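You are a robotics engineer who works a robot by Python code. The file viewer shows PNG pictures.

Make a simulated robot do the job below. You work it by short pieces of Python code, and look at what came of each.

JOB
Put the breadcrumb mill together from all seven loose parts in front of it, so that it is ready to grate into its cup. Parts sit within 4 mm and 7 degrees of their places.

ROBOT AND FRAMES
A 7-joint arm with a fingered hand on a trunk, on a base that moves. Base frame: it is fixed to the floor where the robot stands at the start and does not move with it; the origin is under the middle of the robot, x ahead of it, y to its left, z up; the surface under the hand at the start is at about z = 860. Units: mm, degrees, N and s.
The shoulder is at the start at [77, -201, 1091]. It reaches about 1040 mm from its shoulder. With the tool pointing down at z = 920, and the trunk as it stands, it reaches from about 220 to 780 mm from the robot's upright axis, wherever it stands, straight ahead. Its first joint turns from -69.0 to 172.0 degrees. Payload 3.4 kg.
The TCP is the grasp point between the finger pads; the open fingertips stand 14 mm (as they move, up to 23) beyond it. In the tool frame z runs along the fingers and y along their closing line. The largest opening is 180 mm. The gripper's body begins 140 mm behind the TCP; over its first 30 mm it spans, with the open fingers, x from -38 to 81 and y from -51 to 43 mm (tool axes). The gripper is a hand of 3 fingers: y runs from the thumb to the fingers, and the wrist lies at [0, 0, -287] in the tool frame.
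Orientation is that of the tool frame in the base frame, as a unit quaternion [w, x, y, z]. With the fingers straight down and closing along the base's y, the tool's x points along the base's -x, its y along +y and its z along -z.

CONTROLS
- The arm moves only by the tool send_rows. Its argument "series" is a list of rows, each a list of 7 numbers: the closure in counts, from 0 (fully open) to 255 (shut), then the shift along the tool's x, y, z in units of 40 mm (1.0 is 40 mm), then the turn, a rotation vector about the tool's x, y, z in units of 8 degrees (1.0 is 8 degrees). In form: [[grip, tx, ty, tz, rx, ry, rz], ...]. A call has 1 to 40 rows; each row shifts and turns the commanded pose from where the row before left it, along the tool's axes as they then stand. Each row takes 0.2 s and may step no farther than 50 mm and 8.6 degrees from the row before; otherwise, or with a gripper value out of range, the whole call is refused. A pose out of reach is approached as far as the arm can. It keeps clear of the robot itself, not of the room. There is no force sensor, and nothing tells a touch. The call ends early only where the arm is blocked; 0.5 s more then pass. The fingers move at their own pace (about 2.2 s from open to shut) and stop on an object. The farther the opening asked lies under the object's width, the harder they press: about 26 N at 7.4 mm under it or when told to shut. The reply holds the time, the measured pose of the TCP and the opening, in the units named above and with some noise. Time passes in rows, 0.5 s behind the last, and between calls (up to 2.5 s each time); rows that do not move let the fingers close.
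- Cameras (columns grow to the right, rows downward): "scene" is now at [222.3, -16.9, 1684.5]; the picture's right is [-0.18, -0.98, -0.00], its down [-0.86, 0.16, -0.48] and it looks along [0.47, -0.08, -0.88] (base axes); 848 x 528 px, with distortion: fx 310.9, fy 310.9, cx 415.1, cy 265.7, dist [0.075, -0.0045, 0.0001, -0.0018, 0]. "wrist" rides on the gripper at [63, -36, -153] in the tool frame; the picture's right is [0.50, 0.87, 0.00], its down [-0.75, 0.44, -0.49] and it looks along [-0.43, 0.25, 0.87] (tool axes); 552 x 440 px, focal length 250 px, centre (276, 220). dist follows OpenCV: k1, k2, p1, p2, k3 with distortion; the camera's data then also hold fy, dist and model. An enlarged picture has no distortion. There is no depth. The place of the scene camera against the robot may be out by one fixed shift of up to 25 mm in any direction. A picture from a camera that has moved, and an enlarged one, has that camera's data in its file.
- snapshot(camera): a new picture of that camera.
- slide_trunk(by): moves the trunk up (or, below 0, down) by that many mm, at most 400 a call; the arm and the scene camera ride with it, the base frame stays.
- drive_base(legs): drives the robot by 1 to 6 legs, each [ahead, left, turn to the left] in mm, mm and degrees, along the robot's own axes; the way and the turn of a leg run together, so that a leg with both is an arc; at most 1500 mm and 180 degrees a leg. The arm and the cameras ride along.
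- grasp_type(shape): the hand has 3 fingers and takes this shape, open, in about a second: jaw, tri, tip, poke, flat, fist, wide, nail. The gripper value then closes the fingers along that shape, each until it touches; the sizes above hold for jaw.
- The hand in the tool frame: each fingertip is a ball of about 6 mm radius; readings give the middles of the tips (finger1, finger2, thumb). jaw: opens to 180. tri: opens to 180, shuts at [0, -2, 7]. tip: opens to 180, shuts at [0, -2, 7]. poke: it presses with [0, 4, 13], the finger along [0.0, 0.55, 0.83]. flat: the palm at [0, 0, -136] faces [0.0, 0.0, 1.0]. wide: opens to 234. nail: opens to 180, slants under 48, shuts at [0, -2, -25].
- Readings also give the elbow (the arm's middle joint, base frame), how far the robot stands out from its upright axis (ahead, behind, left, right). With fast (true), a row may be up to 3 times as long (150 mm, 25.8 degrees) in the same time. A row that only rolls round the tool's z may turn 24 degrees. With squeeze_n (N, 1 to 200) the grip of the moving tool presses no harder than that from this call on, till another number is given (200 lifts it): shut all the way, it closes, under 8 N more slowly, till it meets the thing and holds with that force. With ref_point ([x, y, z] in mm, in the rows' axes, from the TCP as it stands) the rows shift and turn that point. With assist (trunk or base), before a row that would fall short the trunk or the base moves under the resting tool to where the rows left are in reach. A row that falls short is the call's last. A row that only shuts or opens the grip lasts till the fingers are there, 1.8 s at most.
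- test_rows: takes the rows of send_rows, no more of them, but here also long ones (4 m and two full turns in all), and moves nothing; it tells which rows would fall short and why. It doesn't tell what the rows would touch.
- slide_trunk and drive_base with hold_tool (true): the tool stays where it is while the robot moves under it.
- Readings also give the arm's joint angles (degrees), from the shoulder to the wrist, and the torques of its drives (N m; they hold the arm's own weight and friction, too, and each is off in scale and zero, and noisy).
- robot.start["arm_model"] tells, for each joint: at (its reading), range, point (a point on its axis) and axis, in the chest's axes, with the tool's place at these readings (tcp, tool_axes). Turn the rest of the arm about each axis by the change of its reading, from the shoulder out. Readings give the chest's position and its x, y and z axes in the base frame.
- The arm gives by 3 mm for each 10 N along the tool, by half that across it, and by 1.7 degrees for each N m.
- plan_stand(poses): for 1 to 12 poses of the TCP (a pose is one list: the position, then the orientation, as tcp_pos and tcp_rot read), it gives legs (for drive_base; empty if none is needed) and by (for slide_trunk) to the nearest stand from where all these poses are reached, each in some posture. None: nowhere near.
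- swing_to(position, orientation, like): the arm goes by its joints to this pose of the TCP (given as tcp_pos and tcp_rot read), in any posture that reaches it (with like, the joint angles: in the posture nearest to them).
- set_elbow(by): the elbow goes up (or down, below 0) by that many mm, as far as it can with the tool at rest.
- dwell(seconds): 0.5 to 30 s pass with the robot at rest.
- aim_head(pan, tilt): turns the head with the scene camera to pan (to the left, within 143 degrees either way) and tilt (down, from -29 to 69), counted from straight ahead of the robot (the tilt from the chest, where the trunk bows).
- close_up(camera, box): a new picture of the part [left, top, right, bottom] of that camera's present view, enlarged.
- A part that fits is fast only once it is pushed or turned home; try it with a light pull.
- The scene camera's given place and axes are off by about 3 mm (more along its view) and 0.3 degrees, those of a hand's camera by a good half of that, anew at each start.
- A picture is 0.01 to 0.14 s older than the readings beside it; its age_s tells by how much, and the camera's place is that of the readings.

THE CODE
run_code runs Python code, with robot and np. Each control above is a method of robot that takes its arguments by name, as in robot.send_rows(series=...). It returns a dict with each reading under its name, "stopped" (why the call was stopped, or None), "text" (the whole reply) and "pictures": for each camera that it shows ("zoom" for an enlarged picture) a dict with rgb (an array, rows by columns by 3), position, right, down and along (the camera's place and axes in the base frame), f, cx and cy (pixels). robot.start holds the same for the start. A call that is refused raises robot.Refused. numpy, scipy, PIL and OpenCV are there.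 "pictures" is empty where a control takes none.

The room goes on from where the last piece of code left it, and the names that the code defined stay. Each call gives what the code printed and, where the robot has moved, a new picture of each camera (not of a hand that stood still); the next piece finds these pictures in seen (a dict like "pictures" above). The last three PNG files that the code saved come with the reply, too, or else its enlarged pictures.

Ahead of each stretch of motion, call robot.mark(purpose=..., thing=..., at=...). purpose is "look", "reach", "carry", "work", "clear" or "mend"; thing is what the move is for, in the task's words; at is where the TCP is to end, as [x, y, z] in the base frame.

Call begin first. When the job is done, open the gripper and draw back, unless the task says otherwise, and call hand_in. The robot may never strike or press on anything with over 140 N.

Request:
begin()

```text
The code runs in /workdir/runs/start0.
time: 0.0
tcp_pos: [477.1, 79.5, 1244.6]
tcp_rot: [-0.001, 0.0, 1.0, 0.0]
width: 180.0
shape: jaw
fingertips: [[83.1, 48.6, 7.5], [-83.0, 48.3, 7.2], [0.1, -96.2, 7.9]]
joint angles: [144.8, 7.4, -75.6, 76.0, 131.5, -115.1, -6.0]
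joint torques: [25.71, 2.26, 6.45, -5.28, -0.56, -0.13, -0.07]
elbow: [352.0, -220.5, 1360.6]
trunk travel left (down, up): [-200.0, 342.0]
robot x, y, heading: [-3.6, 0.6, -0.1]
stands out: [570.0, 255.0, 238.0, 299.0]
chest position: [60.5, -1.2, 1093.6]
chest axes: [[0.9809, 0.0004, -0.1948], [0.0, 1.0, 0.0019], [0.1948, -0.0019, 0.9808]]
head pan, tilt: [-10.2, 61.1]
at 0 s; pictures: scene, wrist
```

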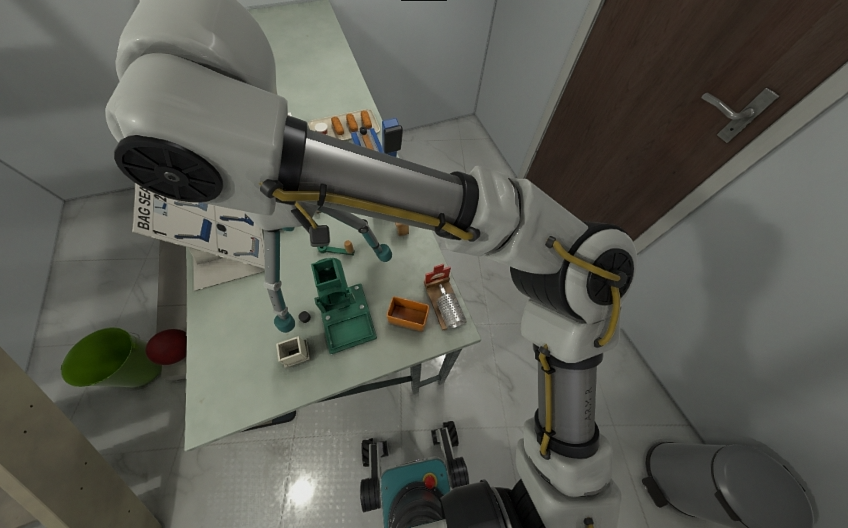

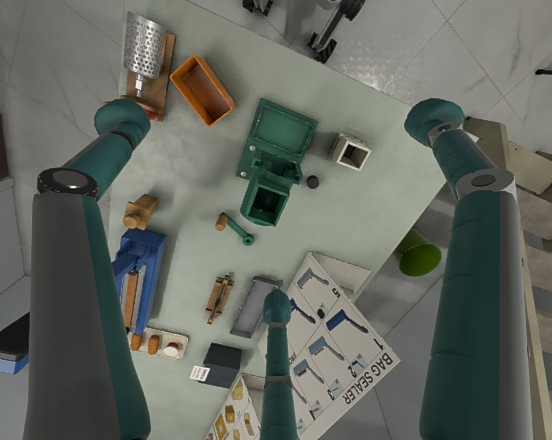

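```python
import numpy as np, json
from PIL import Image
print({k:(v if k!='pictures' else list(v.keys())) for k,v in robot.start.items() if k not in('text',)})
for k,v in robot.start['pictures'].items():
    print(k,{a:b for a,b in v.items() if a!='rgb'})
r=robot.close_up(camera='scene',box=[260,210,480,380])
Image.fromarray(r['pictures']['zoom']['rgb']).save('a.png')
print({a:b for a,b in r['pictures']['zoom'].items() if a!='rgb'}, r['pictures']['zoom']['rgb'].shape)
r=robot.close_up(camera='wrist',box=[100,0,400,270])
Image.fromarray(r['pictures']['zoom']['rgb']).save('b.png')
r=robot.close_up(camera='wrist',box=[100,190,400,440])
Image.fromarray(r['pictures']['zoom']['rgb']).save('c.png')
```

```text
{'stopped': None, 'time': 0.0, 'tcp_pos': [477.1, 79.5, 1244.6], 'tcp_rot': [-0.001, 0.0, 1.0, 0.0], 'width': 180.0, 'shape': 'jaw', 'fingertips': [[83.1, 48.6, 7.5], [-83.0, 48.3, 7.2], [0.1, -96.2, 7.9]], 'joint angles': [144.8, 7.4, -75.6, 76.0, 131.5, -115.1, -6.0], 'joint torques': [25.71, 2.26, 6.45, -5.28, -0.56, -0.13, -0.07], 'elbow': [352.0, -220.5, 1360.6], 'trunk travel left (down, up)': [-200.0, 342.0], 'robot x, y, heading': [-3.6, 0.6, -0.1], 'stands out': [570.0, 255.0, 238.0, 299.0], 'chest position': [60.5, -1.2, 1093.6], 'chest axes': [[0.9809, 0.0004, -0.1948], [0.0, 1.0, 0.0019], [0.1948, -0.0019, 0.9808]], 'head pan, tilt': [-10.2, 61.1], 'pictures': ['scene', 'wrist'], 'arm_model': {'at': [144.82, 7.4, -75.6, 75.96, 131.52, -115.1, -6.04], 'range': [[-66.0, 170.0], [-23.0, 147.0], [-147.0, 147.0], [2.0, 144.0], [-164.0, 164.0], [-115.0, 115.0], [-172.0, 172.0]], 'point': [[15.7, -124.0, 0.2], [15.6, -198.9, 0.4], [81.2, -213.6, 94.2], [230.0, -217.1, 321.0], [249.8, -126.1, 393.7], [316.9, 84.7, 511.2], [327.7, 84.6, 457.3]], 'axis': [[-0.0004, -1.0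, 0.0019], [0.8196, -0.0014, -0.5729], [0.5681, -0.1274, 0.813], [-0.8123, -0.2453, 0.5291], [0.0097, 0.9014, 0.4328], [0.9751, -0.1044, 0.1956], [0.1965, -0.002, -0.9805]], 'slides': [False, False, False, False, False, False, False], 'tcp': [373.3, 84.1, 229.6], 'tool_axes': [[-0.9805, -0.0009, -0.1965], [-0.0005, 1.0, -0.0021], [0.1965, -0.002, -0.9805]]}}
scene {'position': array([ 222.3,  -16.9, 1684.5]), 'right': array([-0.177 , -0.9842, -0.0012]), 'down': array([-0.8632,  0.1558, -0.4803]), 'along': array([ 0.4729, -0.084 , -0.8771]), 'f': 310.9, 'cx': 415.1, 'cy': 265.7, 'fy': 310.9, 'dist': array([ 0.075 , -0.0045,  0.0001, -0.0018,  0.    ]), 'model': 'radial', 'age_s': 0.047}
wrist {'position': array([ 414.5,   42. , 1397.6]), 'right': array([-0.501 ,  0.8654,  0.0016]), 'down': array([0.7538, 0.4355, 0.4921]), 'along': array([ 0.4252,  0.2478, -0.8706]), 'f': 250.0, 'cx': 276.0, 'cy': 220.0, 'age_s': 0.045}
{'position': array([ 222.3,  -16.9, 1684.5]), 'right': array([-0.177 , -0.9842, -0.0012]), 'down': array([-0.8632,  0.1558, -0.4803]), 'along': array([ 0.4729, -0.084 , -0.8771]), 'f': 972.8, 'cx': 560.3, 'cy': 173.4, 'age_s': 0.047} (527, 848, 3)
at 0 s; pictures: a.png, b.png, c.png
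```

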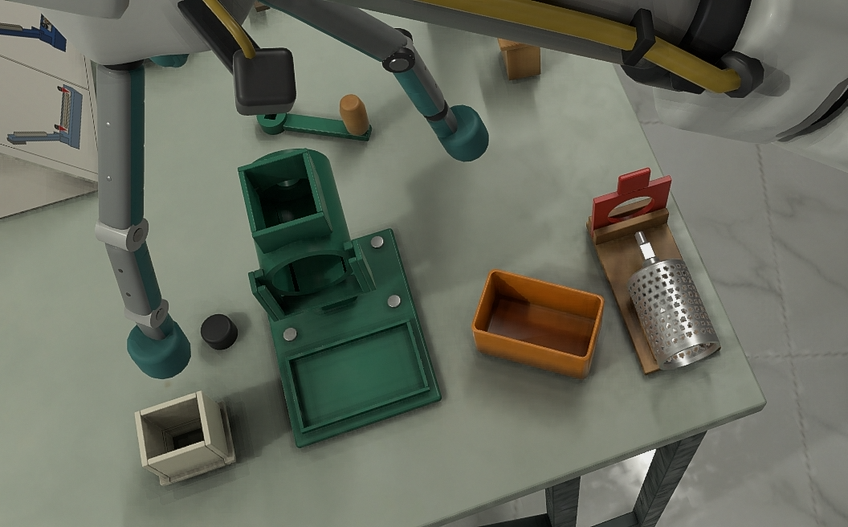

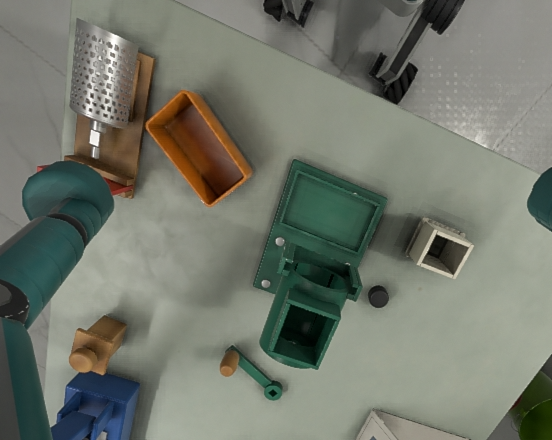

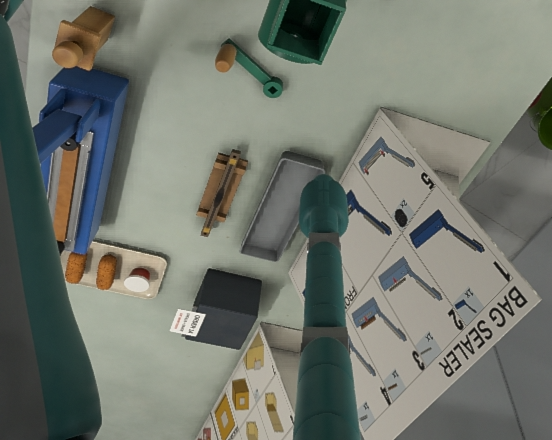

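```python
def cu(cam,box,name=None,scale=1):
    r=robot.close_up(camera=cam,box=box)
    p=r['pictures']['zoom']
    if name:
        im=Image.fromarray(p['rgb'])
        if scale!=1: im=im.resize((int(im.width*scale),int(im.height*scale)),Image.LANCZOS)
        im.save(name)
    return p
S={}
S['body']=cu('scene',[290,245,400,360],'a.png',1.5)
S['drum']=cu('scene',[385,255,480,340],'b.png',1.5)
S['hop']=cu('scene',[265,300,335,375],'c.png',1.5)
for k in S: print(k,S[k]['f'],S[k]['cx'],S[k]['cy'],S[k]['rgb'].shape)
```

```text
body 1432.5 742.5 95.4 (527, 848, 3)
drum 1934.8 315.9 66.3 (527, 848, 3)
hop 2211.5 1227.8 -239.3 (527, 848, 3)
at 0 s; pictures: a.png, b.png, c.png
```

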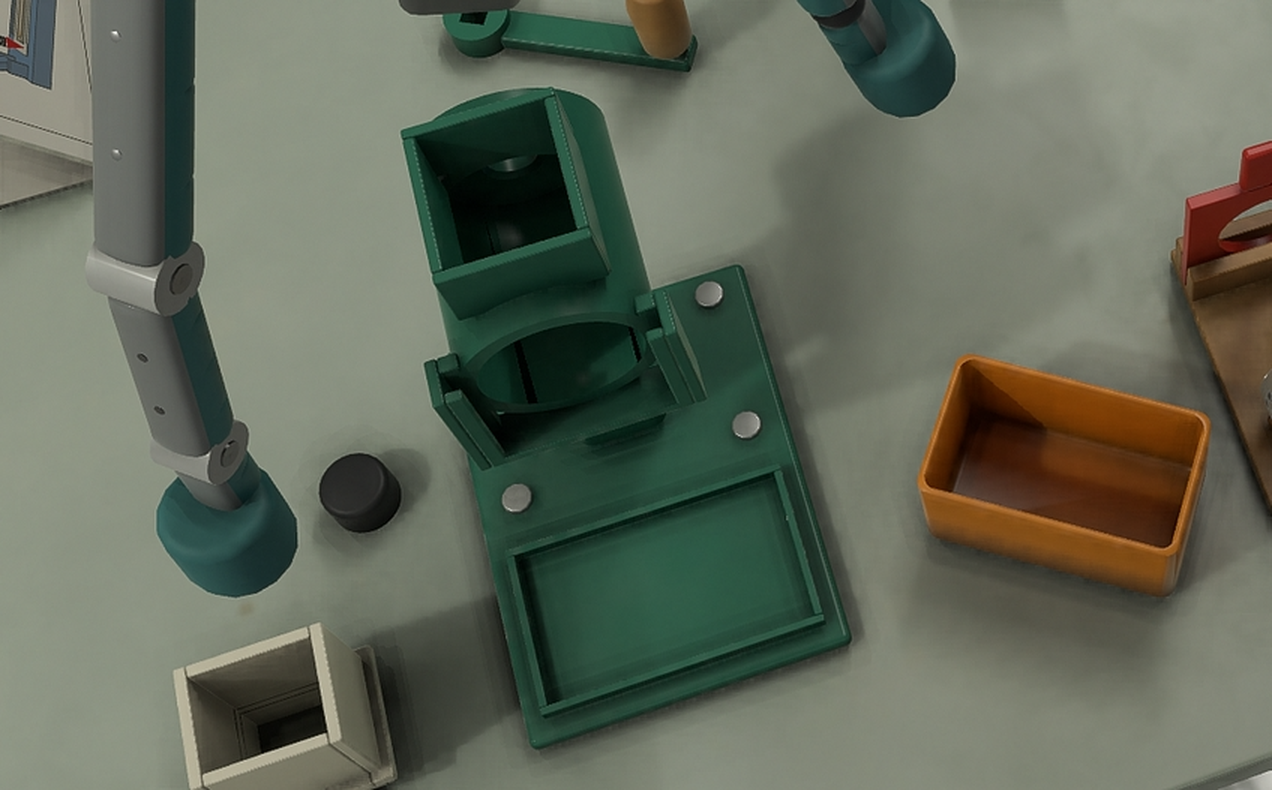

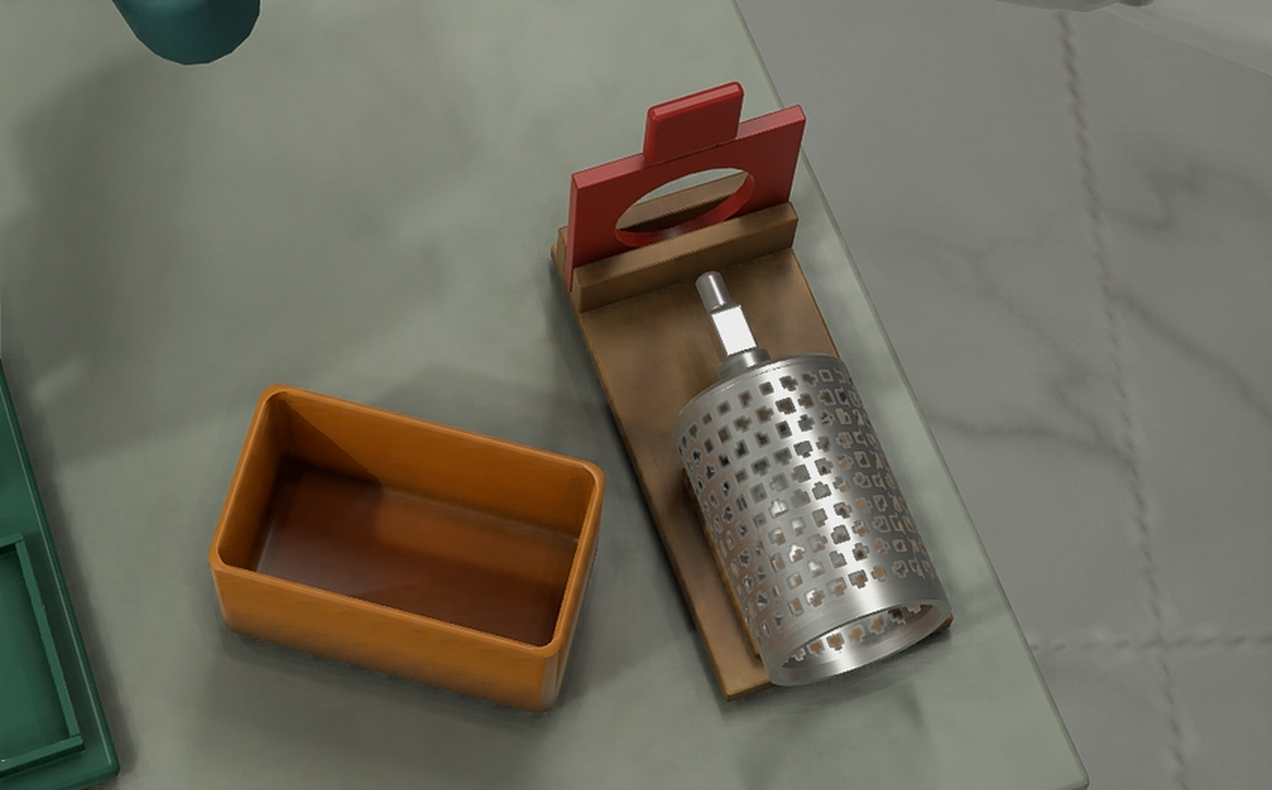

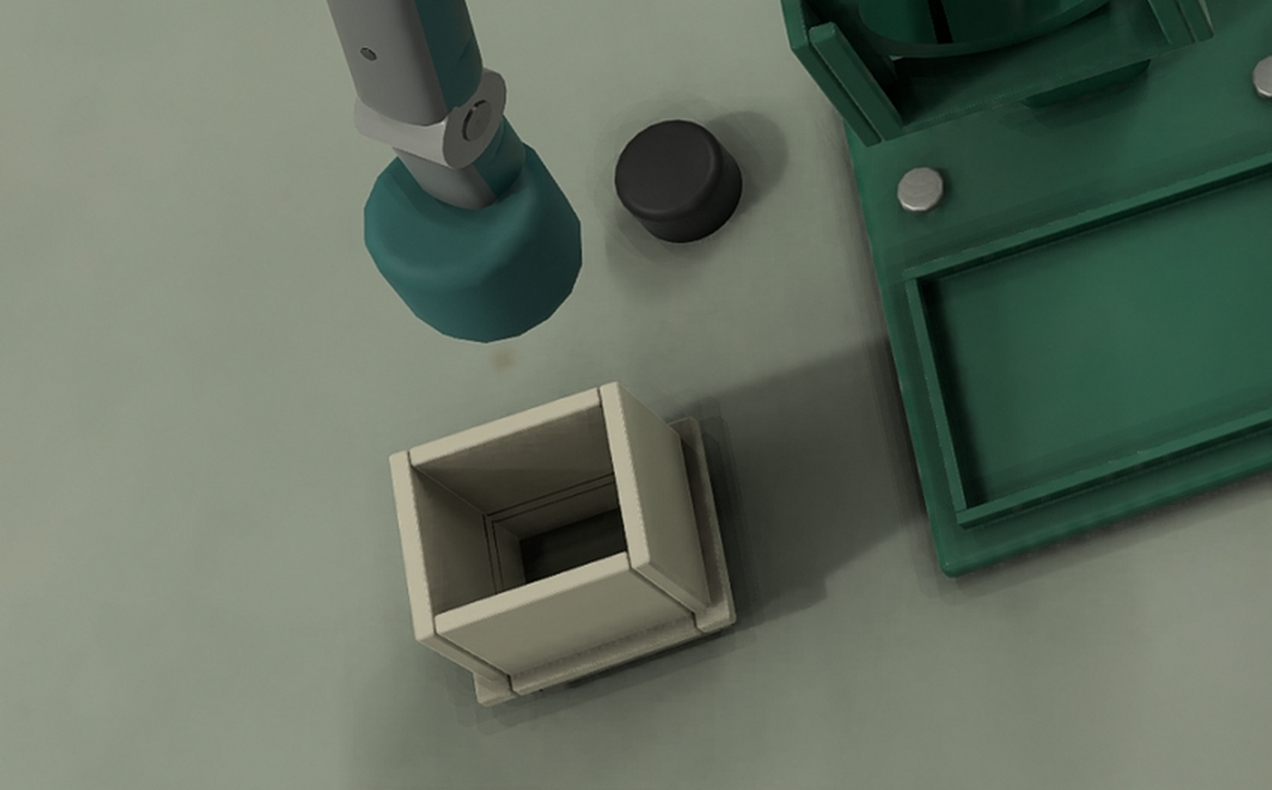

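```python
W={}
W['body']=cu('wrist',[220,90,340,235],'a.png',2)
W['drum']=cu('wrist',[110,5,210,125],'b.png',2)
W['crank']=cu('wrist',[115,180,265,260],'c.png',2)
for k in W: print(k,W[k]['f'],W[k]['cx'],W[k]['cy'],W[k]['rgb'].shape)
```

```text
body 758.7 263.9 394.5 (440, 552, 3)
drum 916.8 701.3 788.3 (440, 552, 3)
crank 920.1 592.5 220.0 (440, 552, 3)
at 0 s; pictures: a.png, b.png, c.png
```

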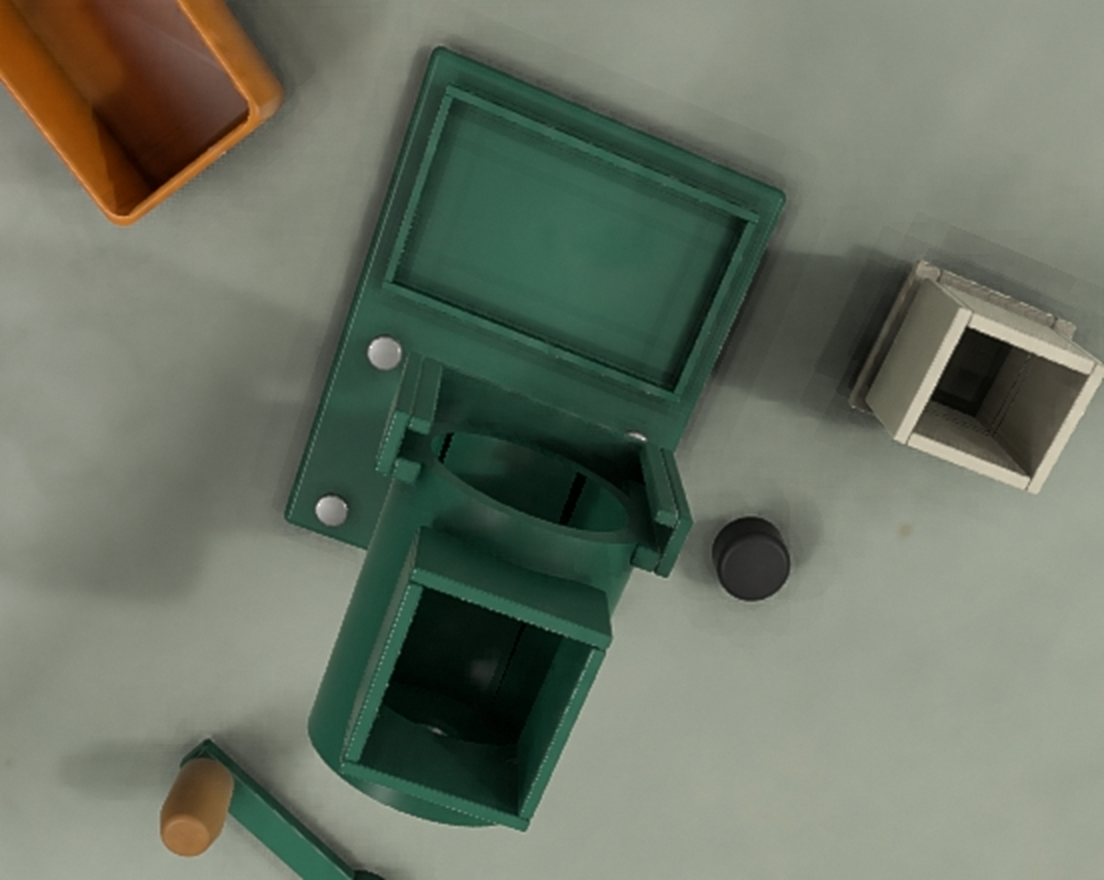

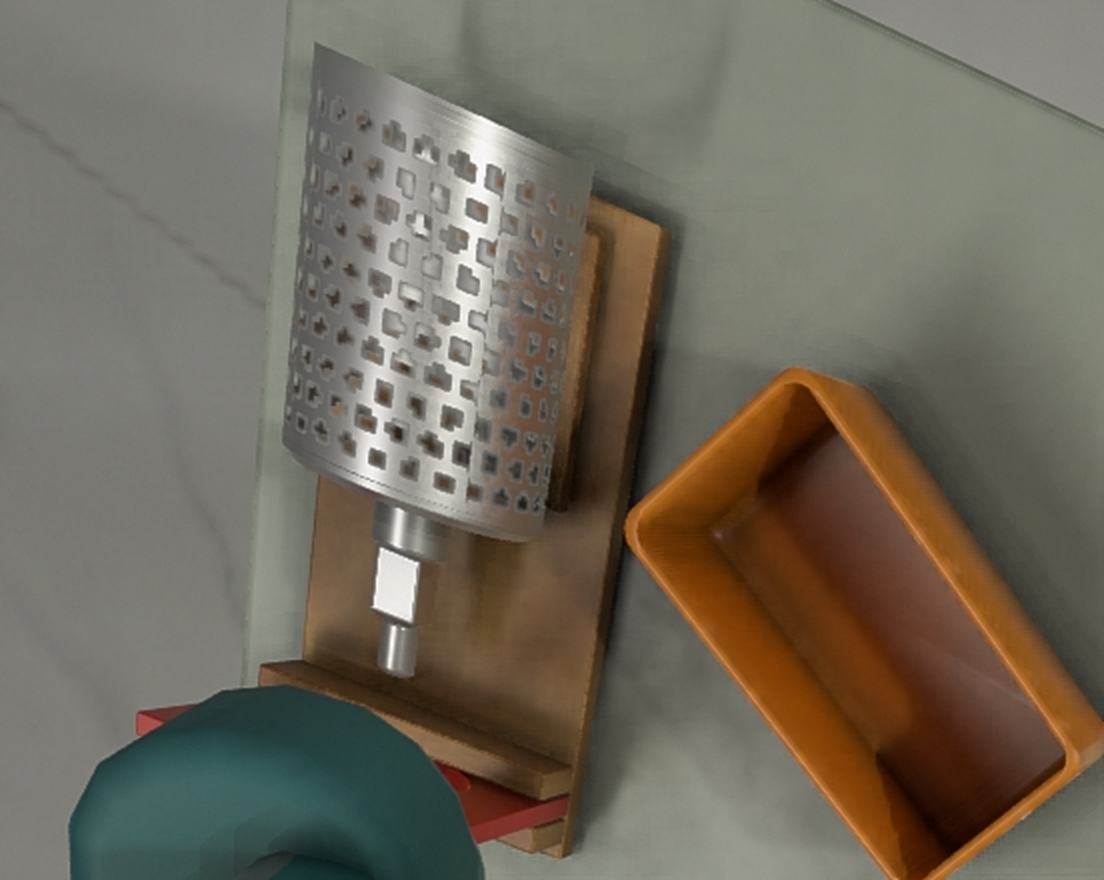

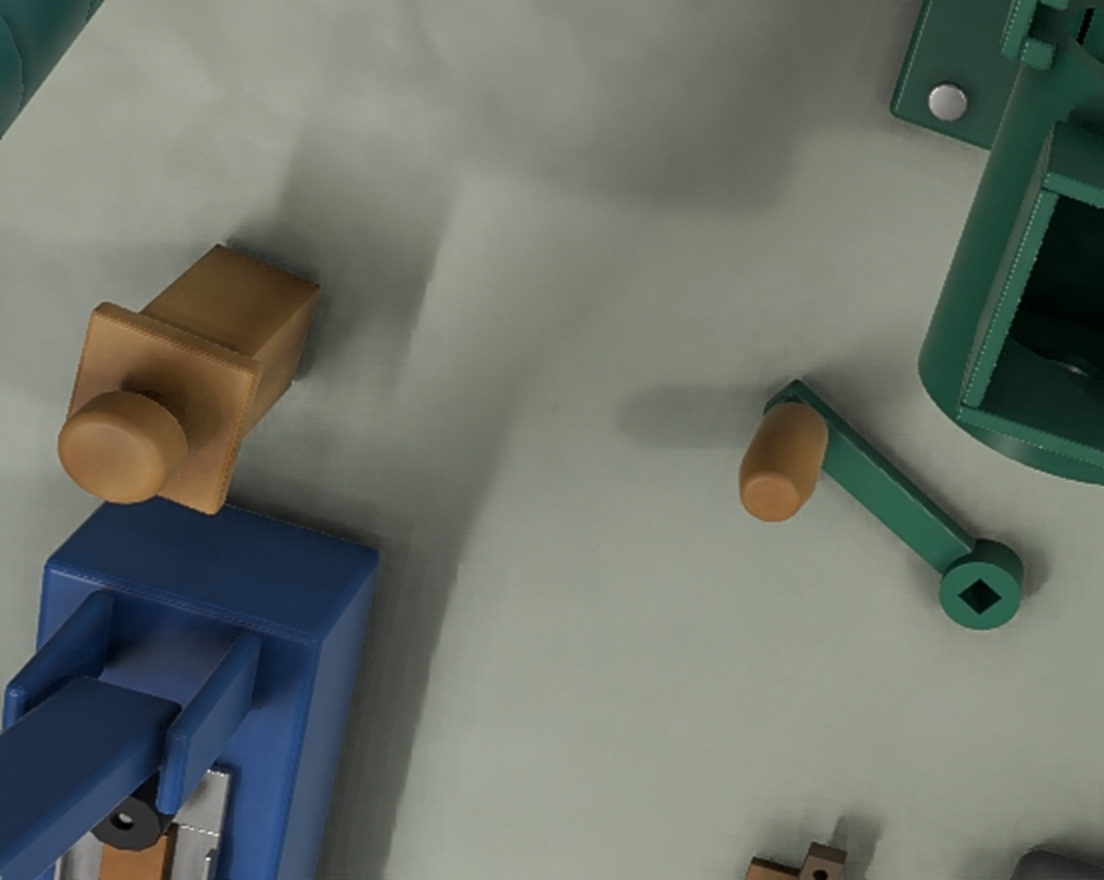

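```python
import cv2, pickle
from PIL import ImageDraw
from scipy.spatial.transform import Rotation as Rot
from scipy.optimize import least_squares
np.set_printoptions(precision=2,suppress=True,linewidth=150)
def mosaic(cam,box,zoom=6):
    """one big pinhole picture from many enlargements"""
    Wd,Ht=(848,528) if cam=='scene' else (552,440)
    f0=310.9 if cam=='scene' else 250.
    tw,th=Wd/zoom,Ht/zoom
    nx=max(1,int(np.ceil((box[2]-box[0]-tw)/(tw*0.85)))+1); ny=max(1,int(np.ceil((box[3]-box[1]-th)/(th*0.85)))+1)
    xs=np.linspace(box[0],max(box[0],box[2]-tw),nx); ys=np.linspace(box[1],max(box[1],box[3]-th),ny)
    tiles=[]
    for y in ys:
        for x in xs:
            x=min(x,Wd-tw);y=min(y,Ht-th)
            tiles.append(robot.close_up(camera=cam,box=[float(x),float(y),float(x+tw),float(y+th)])['pictures']['zoom'])
    F=f0*zoom
    lo=np.min([[(-t['cx'])/t['f'],(-t['cy'])/t['f']] for t in tiles],0)
    hi=np.max([[(t['rgb'].shape[1]-t['cx'])/t['f'],(t['rgb'].shape[0]-t['cy'])/t['f']] for t in tiles],0)
    cx,cy=-lo*F; w,h=((hi-lo)*F).astype(int)
    acc=np.zeros((h,w,3),np.float32); wt=np.zeros((h,w),np.float32)
    for t in tiles:
        s=F/t['f']; M=np.array([[s,0,cx-s*t['cx']],[0,s,cy-s*t['cy']]])
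        hh,ww=t['rgb'].shape[:2]
        m=np.minimum.outer(np.minimum(np.arange(hh),np.arange(hh)[::-1]),np.minimum(np.arange(ww),np.arange(ww)[::-1])).astype(np.float32)**2
        a=cv2.warpAffine(t['rgb'].astype(np.float32),M,(w,h),flags=cv2.INTER_CUBIC,borderMode=cv2.BORDER_REPLICATE); b=cv2.warpAffine(m,M,(w,h))
        acc+=a*b[...,None]; wt+=b
    img=np.clip(acc/np.maximum(wt,1e-6)[...,None],0,255).astype(np.uint8)
    c={k:np.mean([t[k] for t in tiles],0) for k in('position','right','down','along')}
    c.update(rgb=img,f=F,cx=cx,cy=cy,cam=cam)
    return c
def Rc(c):
    R=np.array([c['right'],c['down'],c['along']]); u,s,v=np.linalg.svd(R); return u@v
def proj(c,P):
    P=np.atleast_2d(np.array(P,float)); q=(P-c['position'])@Rc(c).T
    return np.c_[c['cx']+c['f']*q[:,0]/q[:,2],c['cy']+c['f']*q[:,1]/q[:,2]]
def ray(c,uv):
    d=Rc(c).T@np.array([(uv[0]-c['cx'])/c['f'],(uv[1]-c['cy'])/c['f'],1]); return d/np.linalg.norm(d)
def onz(c,uv,z):
    d=ray(c,uv); return c['position']+d*(z-c['position'][2])/d[2]
def onplane(c,uv,p0,n):
    d=ray(c,uv); return c['position']+d*np.dot(np.array(p0)-c['position'],n)/np.dot(d,n)
def tri(obs):
    A=np.zeros((3,3));b=np.zeros(3)
    for c,uv in obs:
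        d=ray(c,uv);M=np.eye(3)-np.outer(d,d);A+=M;b+=M@c['position']
    P=np.linalg.solve(A,b)
    return P,[float(np.round(np.linalg.norm(np.cross(P-c['position'],ray(c,uv))),2)) for c,uv in obs]
def show(c,box,name,scale=None,lines=(),pts=(),grid=50,gamma=0.75,size=1100):
    x0,y0,x1,y1=[int(v) for v in box]
    if scale is None: scale=size/max(x1-x0,y1-y0)
    M=np.array([[scale,0,-x0*scale],[0,scale,-y0*scale]],float)
    a=cv2.warpAffine(c['rgb'],M,(int((x1-x0)*scale),int((y1-y0)*scale)),flags=cv2.INTER_CUBIC)
    a=(255*(a/255.)**gamma).astype(np.uint8)
    im=Image.fromarray(a); d=ImageDraw.Draw(im,'RGBA')
    if grid:
        for x in range(-(-x0//grid)*grid,x1,grid):
            d.line([((x-x0)*scale,0),((x-x0)*scale,im.height)],fill=(255,255,0,50)); d.text(((x-x0)*scale+2,2),str(x),fill=(255,255,0,255))
        for y in range(-(-y0//grid)*grid,y1,grid):
            d.line([(0,(y-y0)*scale),(im.width,(y-y0)*scale)],fill=(255,255,0,50)); d.text((2,(y-y0)*scale+2),str(y),fill=(255,255,0,255))
    for L in lines:
        col=(255,0,255,220)
        if isinstance(L,tuple): L,col=L
        L=np.array(L,float)
        if ((L-c['position'])@Rc(c)[2]).min()<5: continue
        q=(proj(c,L)-[x0,y0])*scale; d.line([tuple(p) for p in q],fill=col,width=1)
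    for P in pts:
        q=(proj(c,P)[0]-[x0,y0])*scale; d.ellipse([q[0]-3,q[1]-3,q[0]+3,q[1]+3],outline=(255,0,0,255))
    im.save(name)
S0=mosaic('scene',[255,200,490,390]); W0=mosaic('wrist',[105,0,390,265])
print(S0['rgb'].shape,W0['rgb'].shape,S0['position'],W0['position'])
show(S0,[0,0,S0['rgb'].shape[1],S0['rgb'].shape[0]],'a.png',grid=100,size=1400)
show(W0,[0,0,W0['rgb'].shape[1],W0['rgb'].shape[0]],'b.png',grid=100,size=1400)
```

```text
(1131, 1399, 3) (1589, 1710, 3) [ 222.3  -16.9 1684.5] [ 414.5   42.  1397.6]
at 0 s; pictures: a.png, b.png
```

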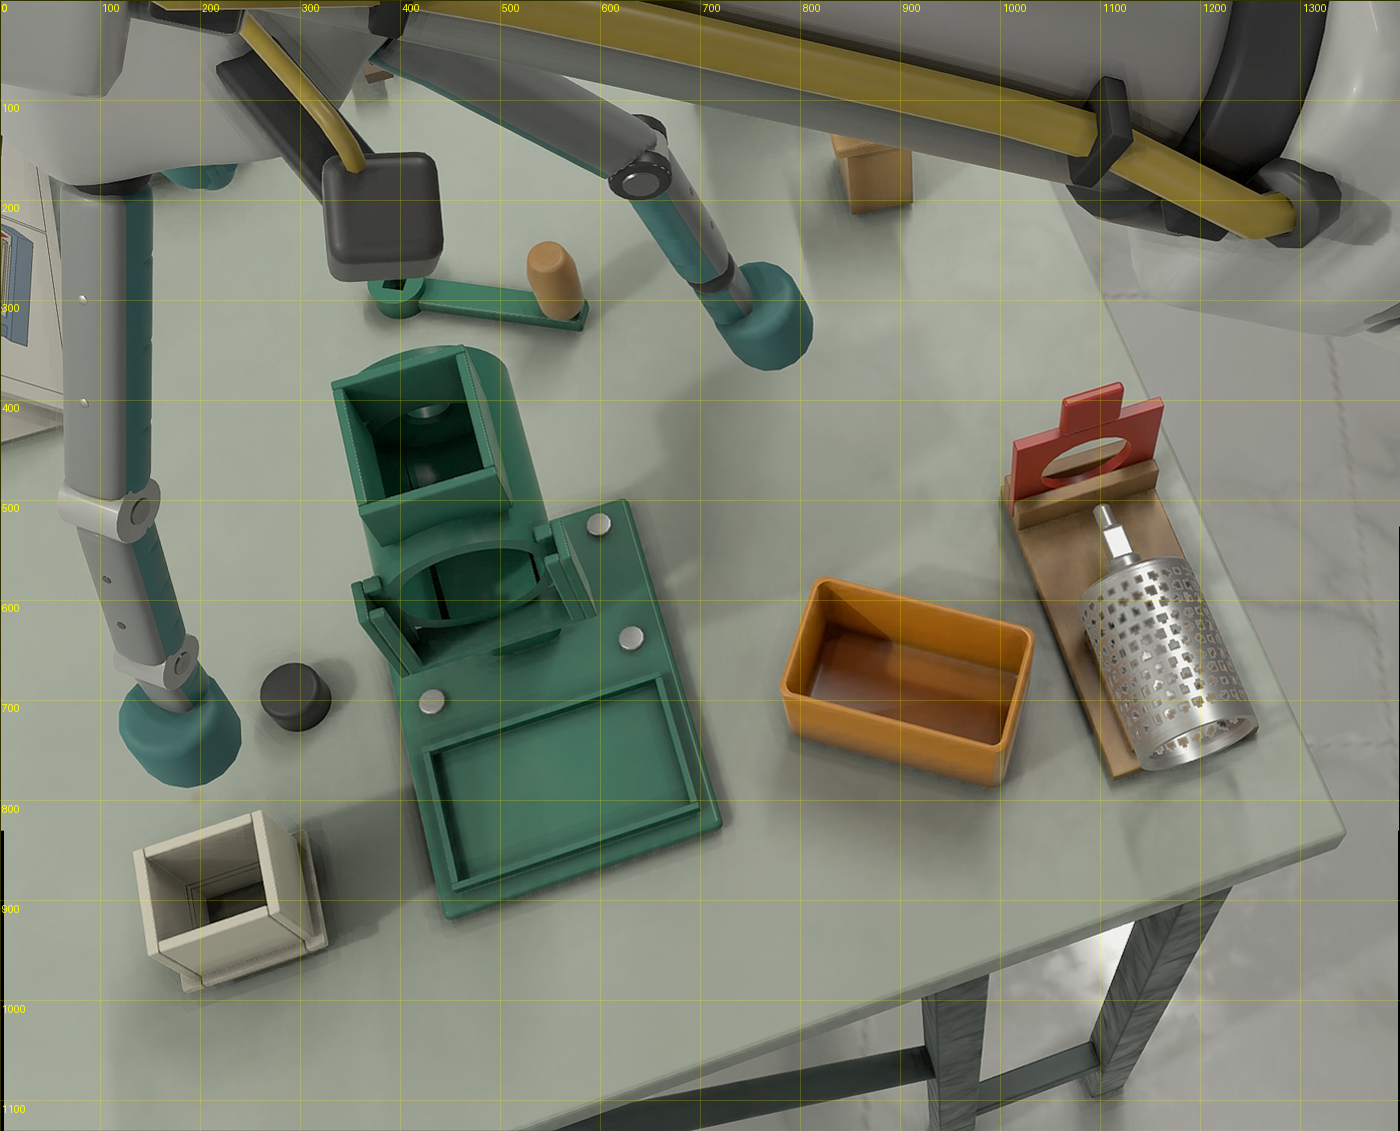

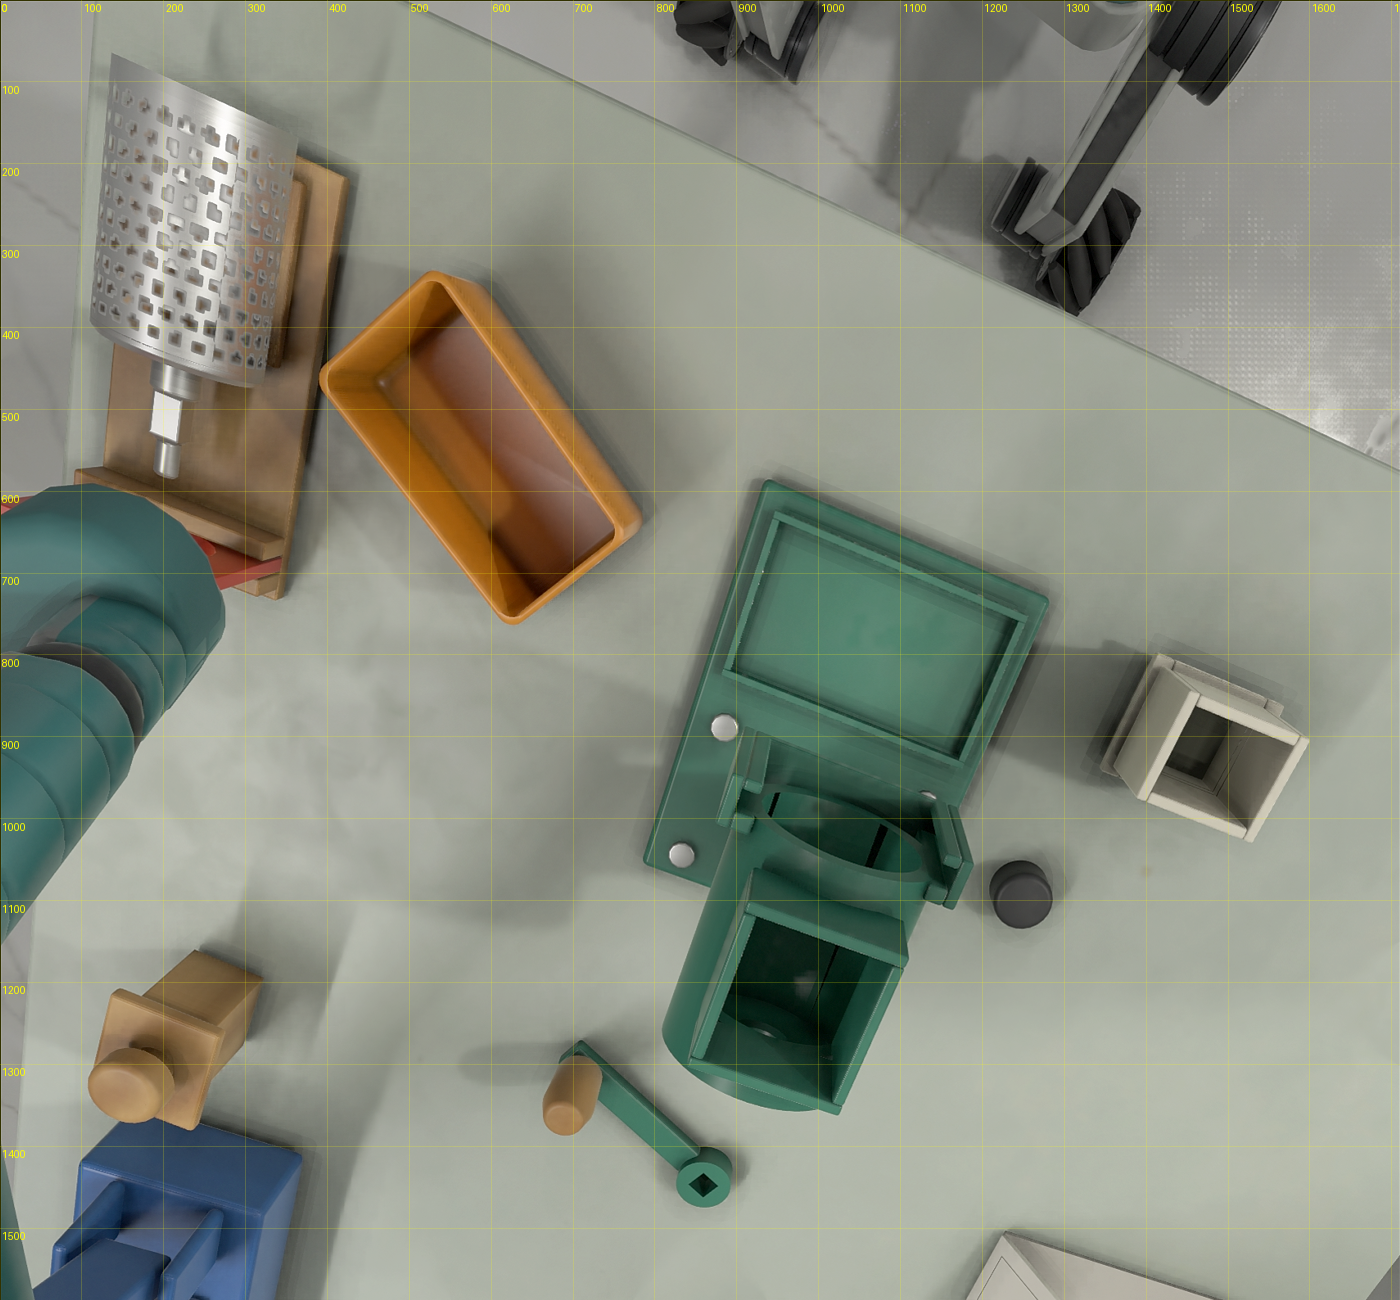

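```python
show(S0,[320,330,660,700],'a.png',scale=3.5,grid=20,gamma=0.6)
show(W0,[780,860,1220,1380],'b.png',scale=2.5,grid=20,gamma=0.6)
```

```text
at 0 s; pictures: a.png, b.png
```

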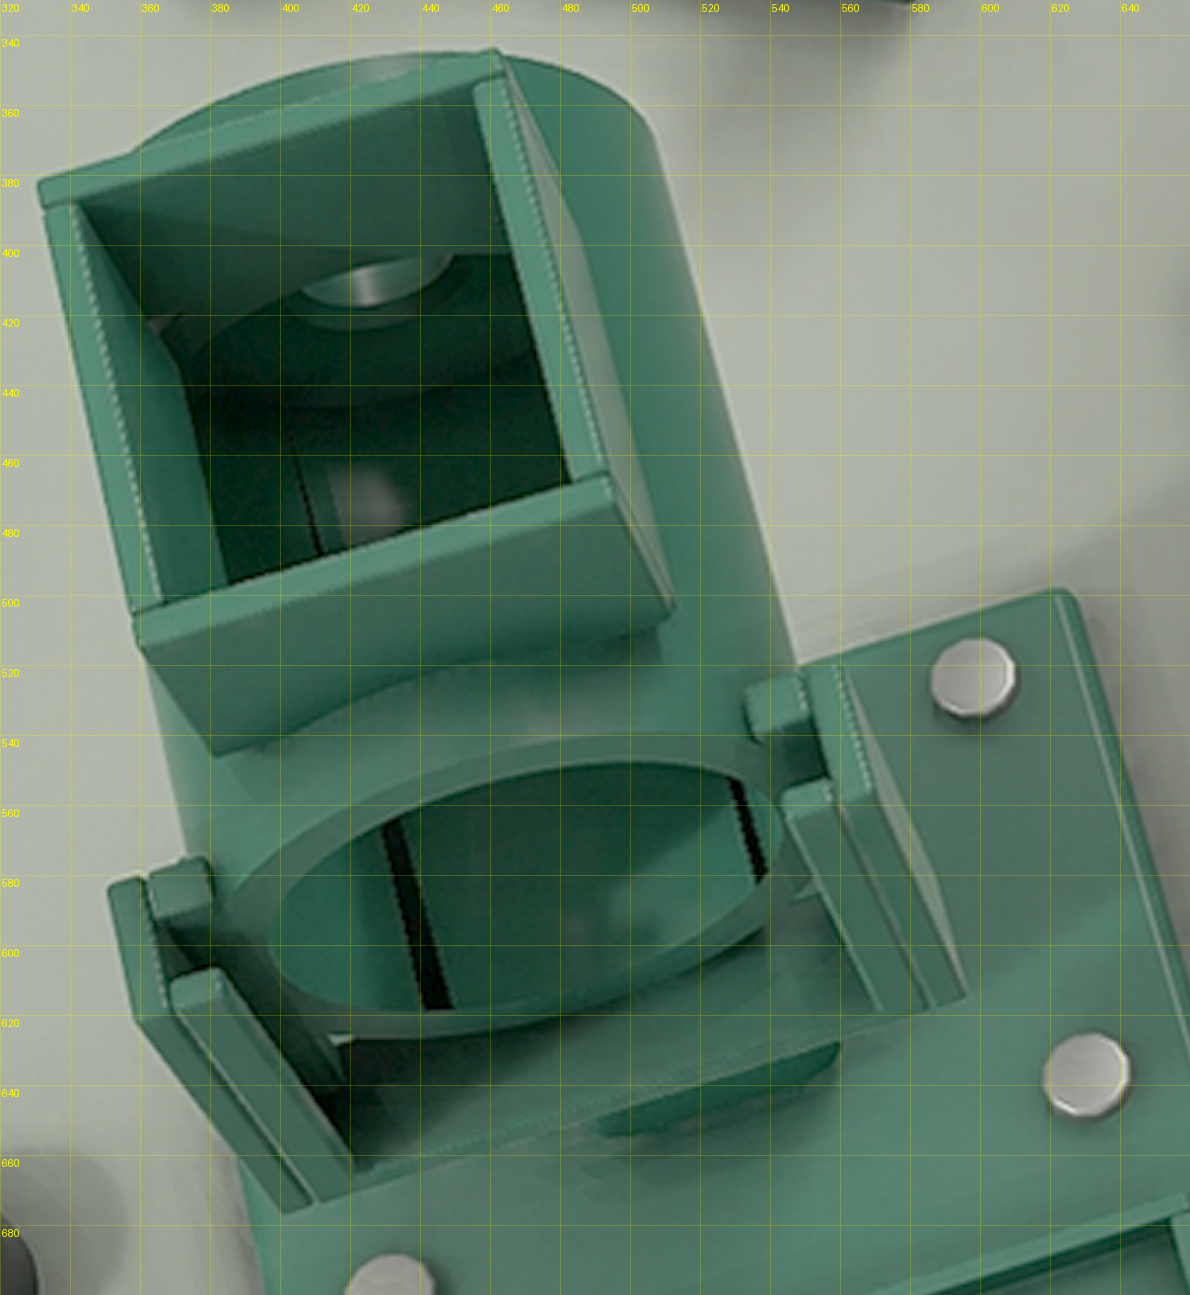

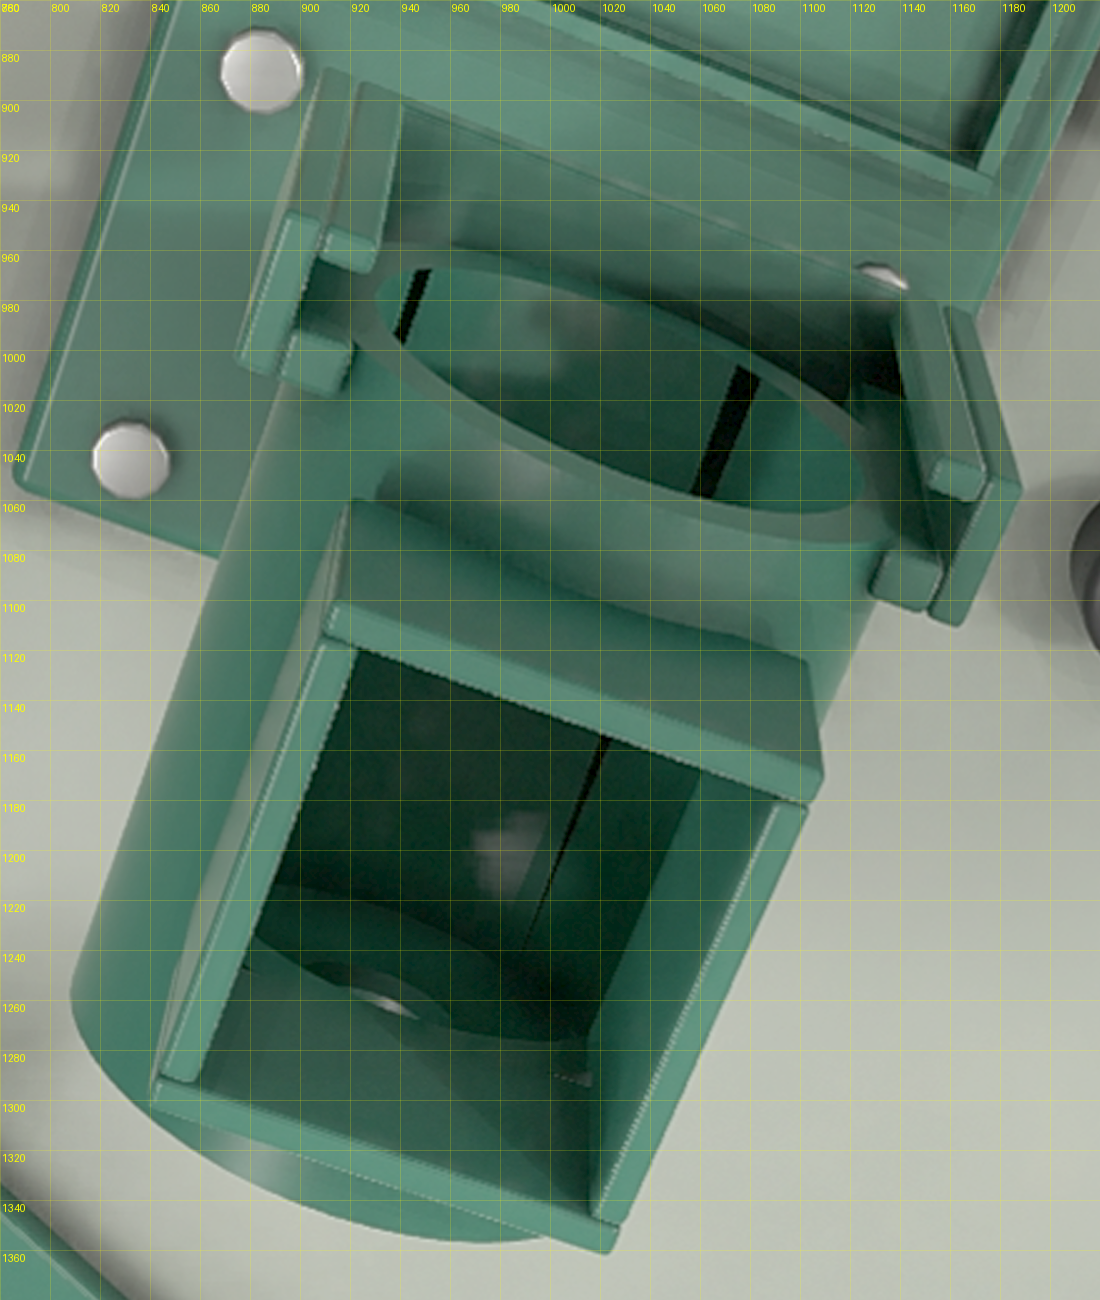

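```python
def multi(items,name,cols=2):
    ims=[]
    for it in items:
        c,box=it[:2]; kw=it[2] if len(it)>2 else {}
        kw={'size':700,'grid':20,**kw}
        show(c,box,'/tmp/_t.png',**kw); ims.append(Image.open('/tmp/_t.png').copy())
    w=max(i.width for i in ims);h=max(i.height for i in ims)
    o=Image.new('RGB',(w*cols,h*(-(-len(ims)//cols))))
    for k,i in enumerate(ims): o.paste(i,((k%cols)*w,(k//cols)*h))
    o.save(name)
multi([(S0,[110,780,343,1013],{'scale':3}),(W0,[1330,780,1610,1060],{'scale':2.5}),(S0,[400,620,750,970],{'scale':2}),(W0,[860,570,1300,1010],{'scale':1.6})],'a.png')
multi([(S0,[980,360,1260,640],{'scale':2.5}),(W0,[90,400,440,750],{'scale':2}),(S0,[1040,540,1320,820],{'scale':2.5}),(W0,[90,40,440,390],{'scale':2})],'b.png')
multi([(S0,[760,550,1040,830],{'scale':2.5}),(W0,[370,320,807,770],{'scale':1.6}),(S0,[350,200,630,480],{'scale':2.5}),(W0,[640,1230,920,1510],{'scale':2.5})],'c.png')
```

```text
at 0 s; pictures: b.png, _t.png, c.png
```

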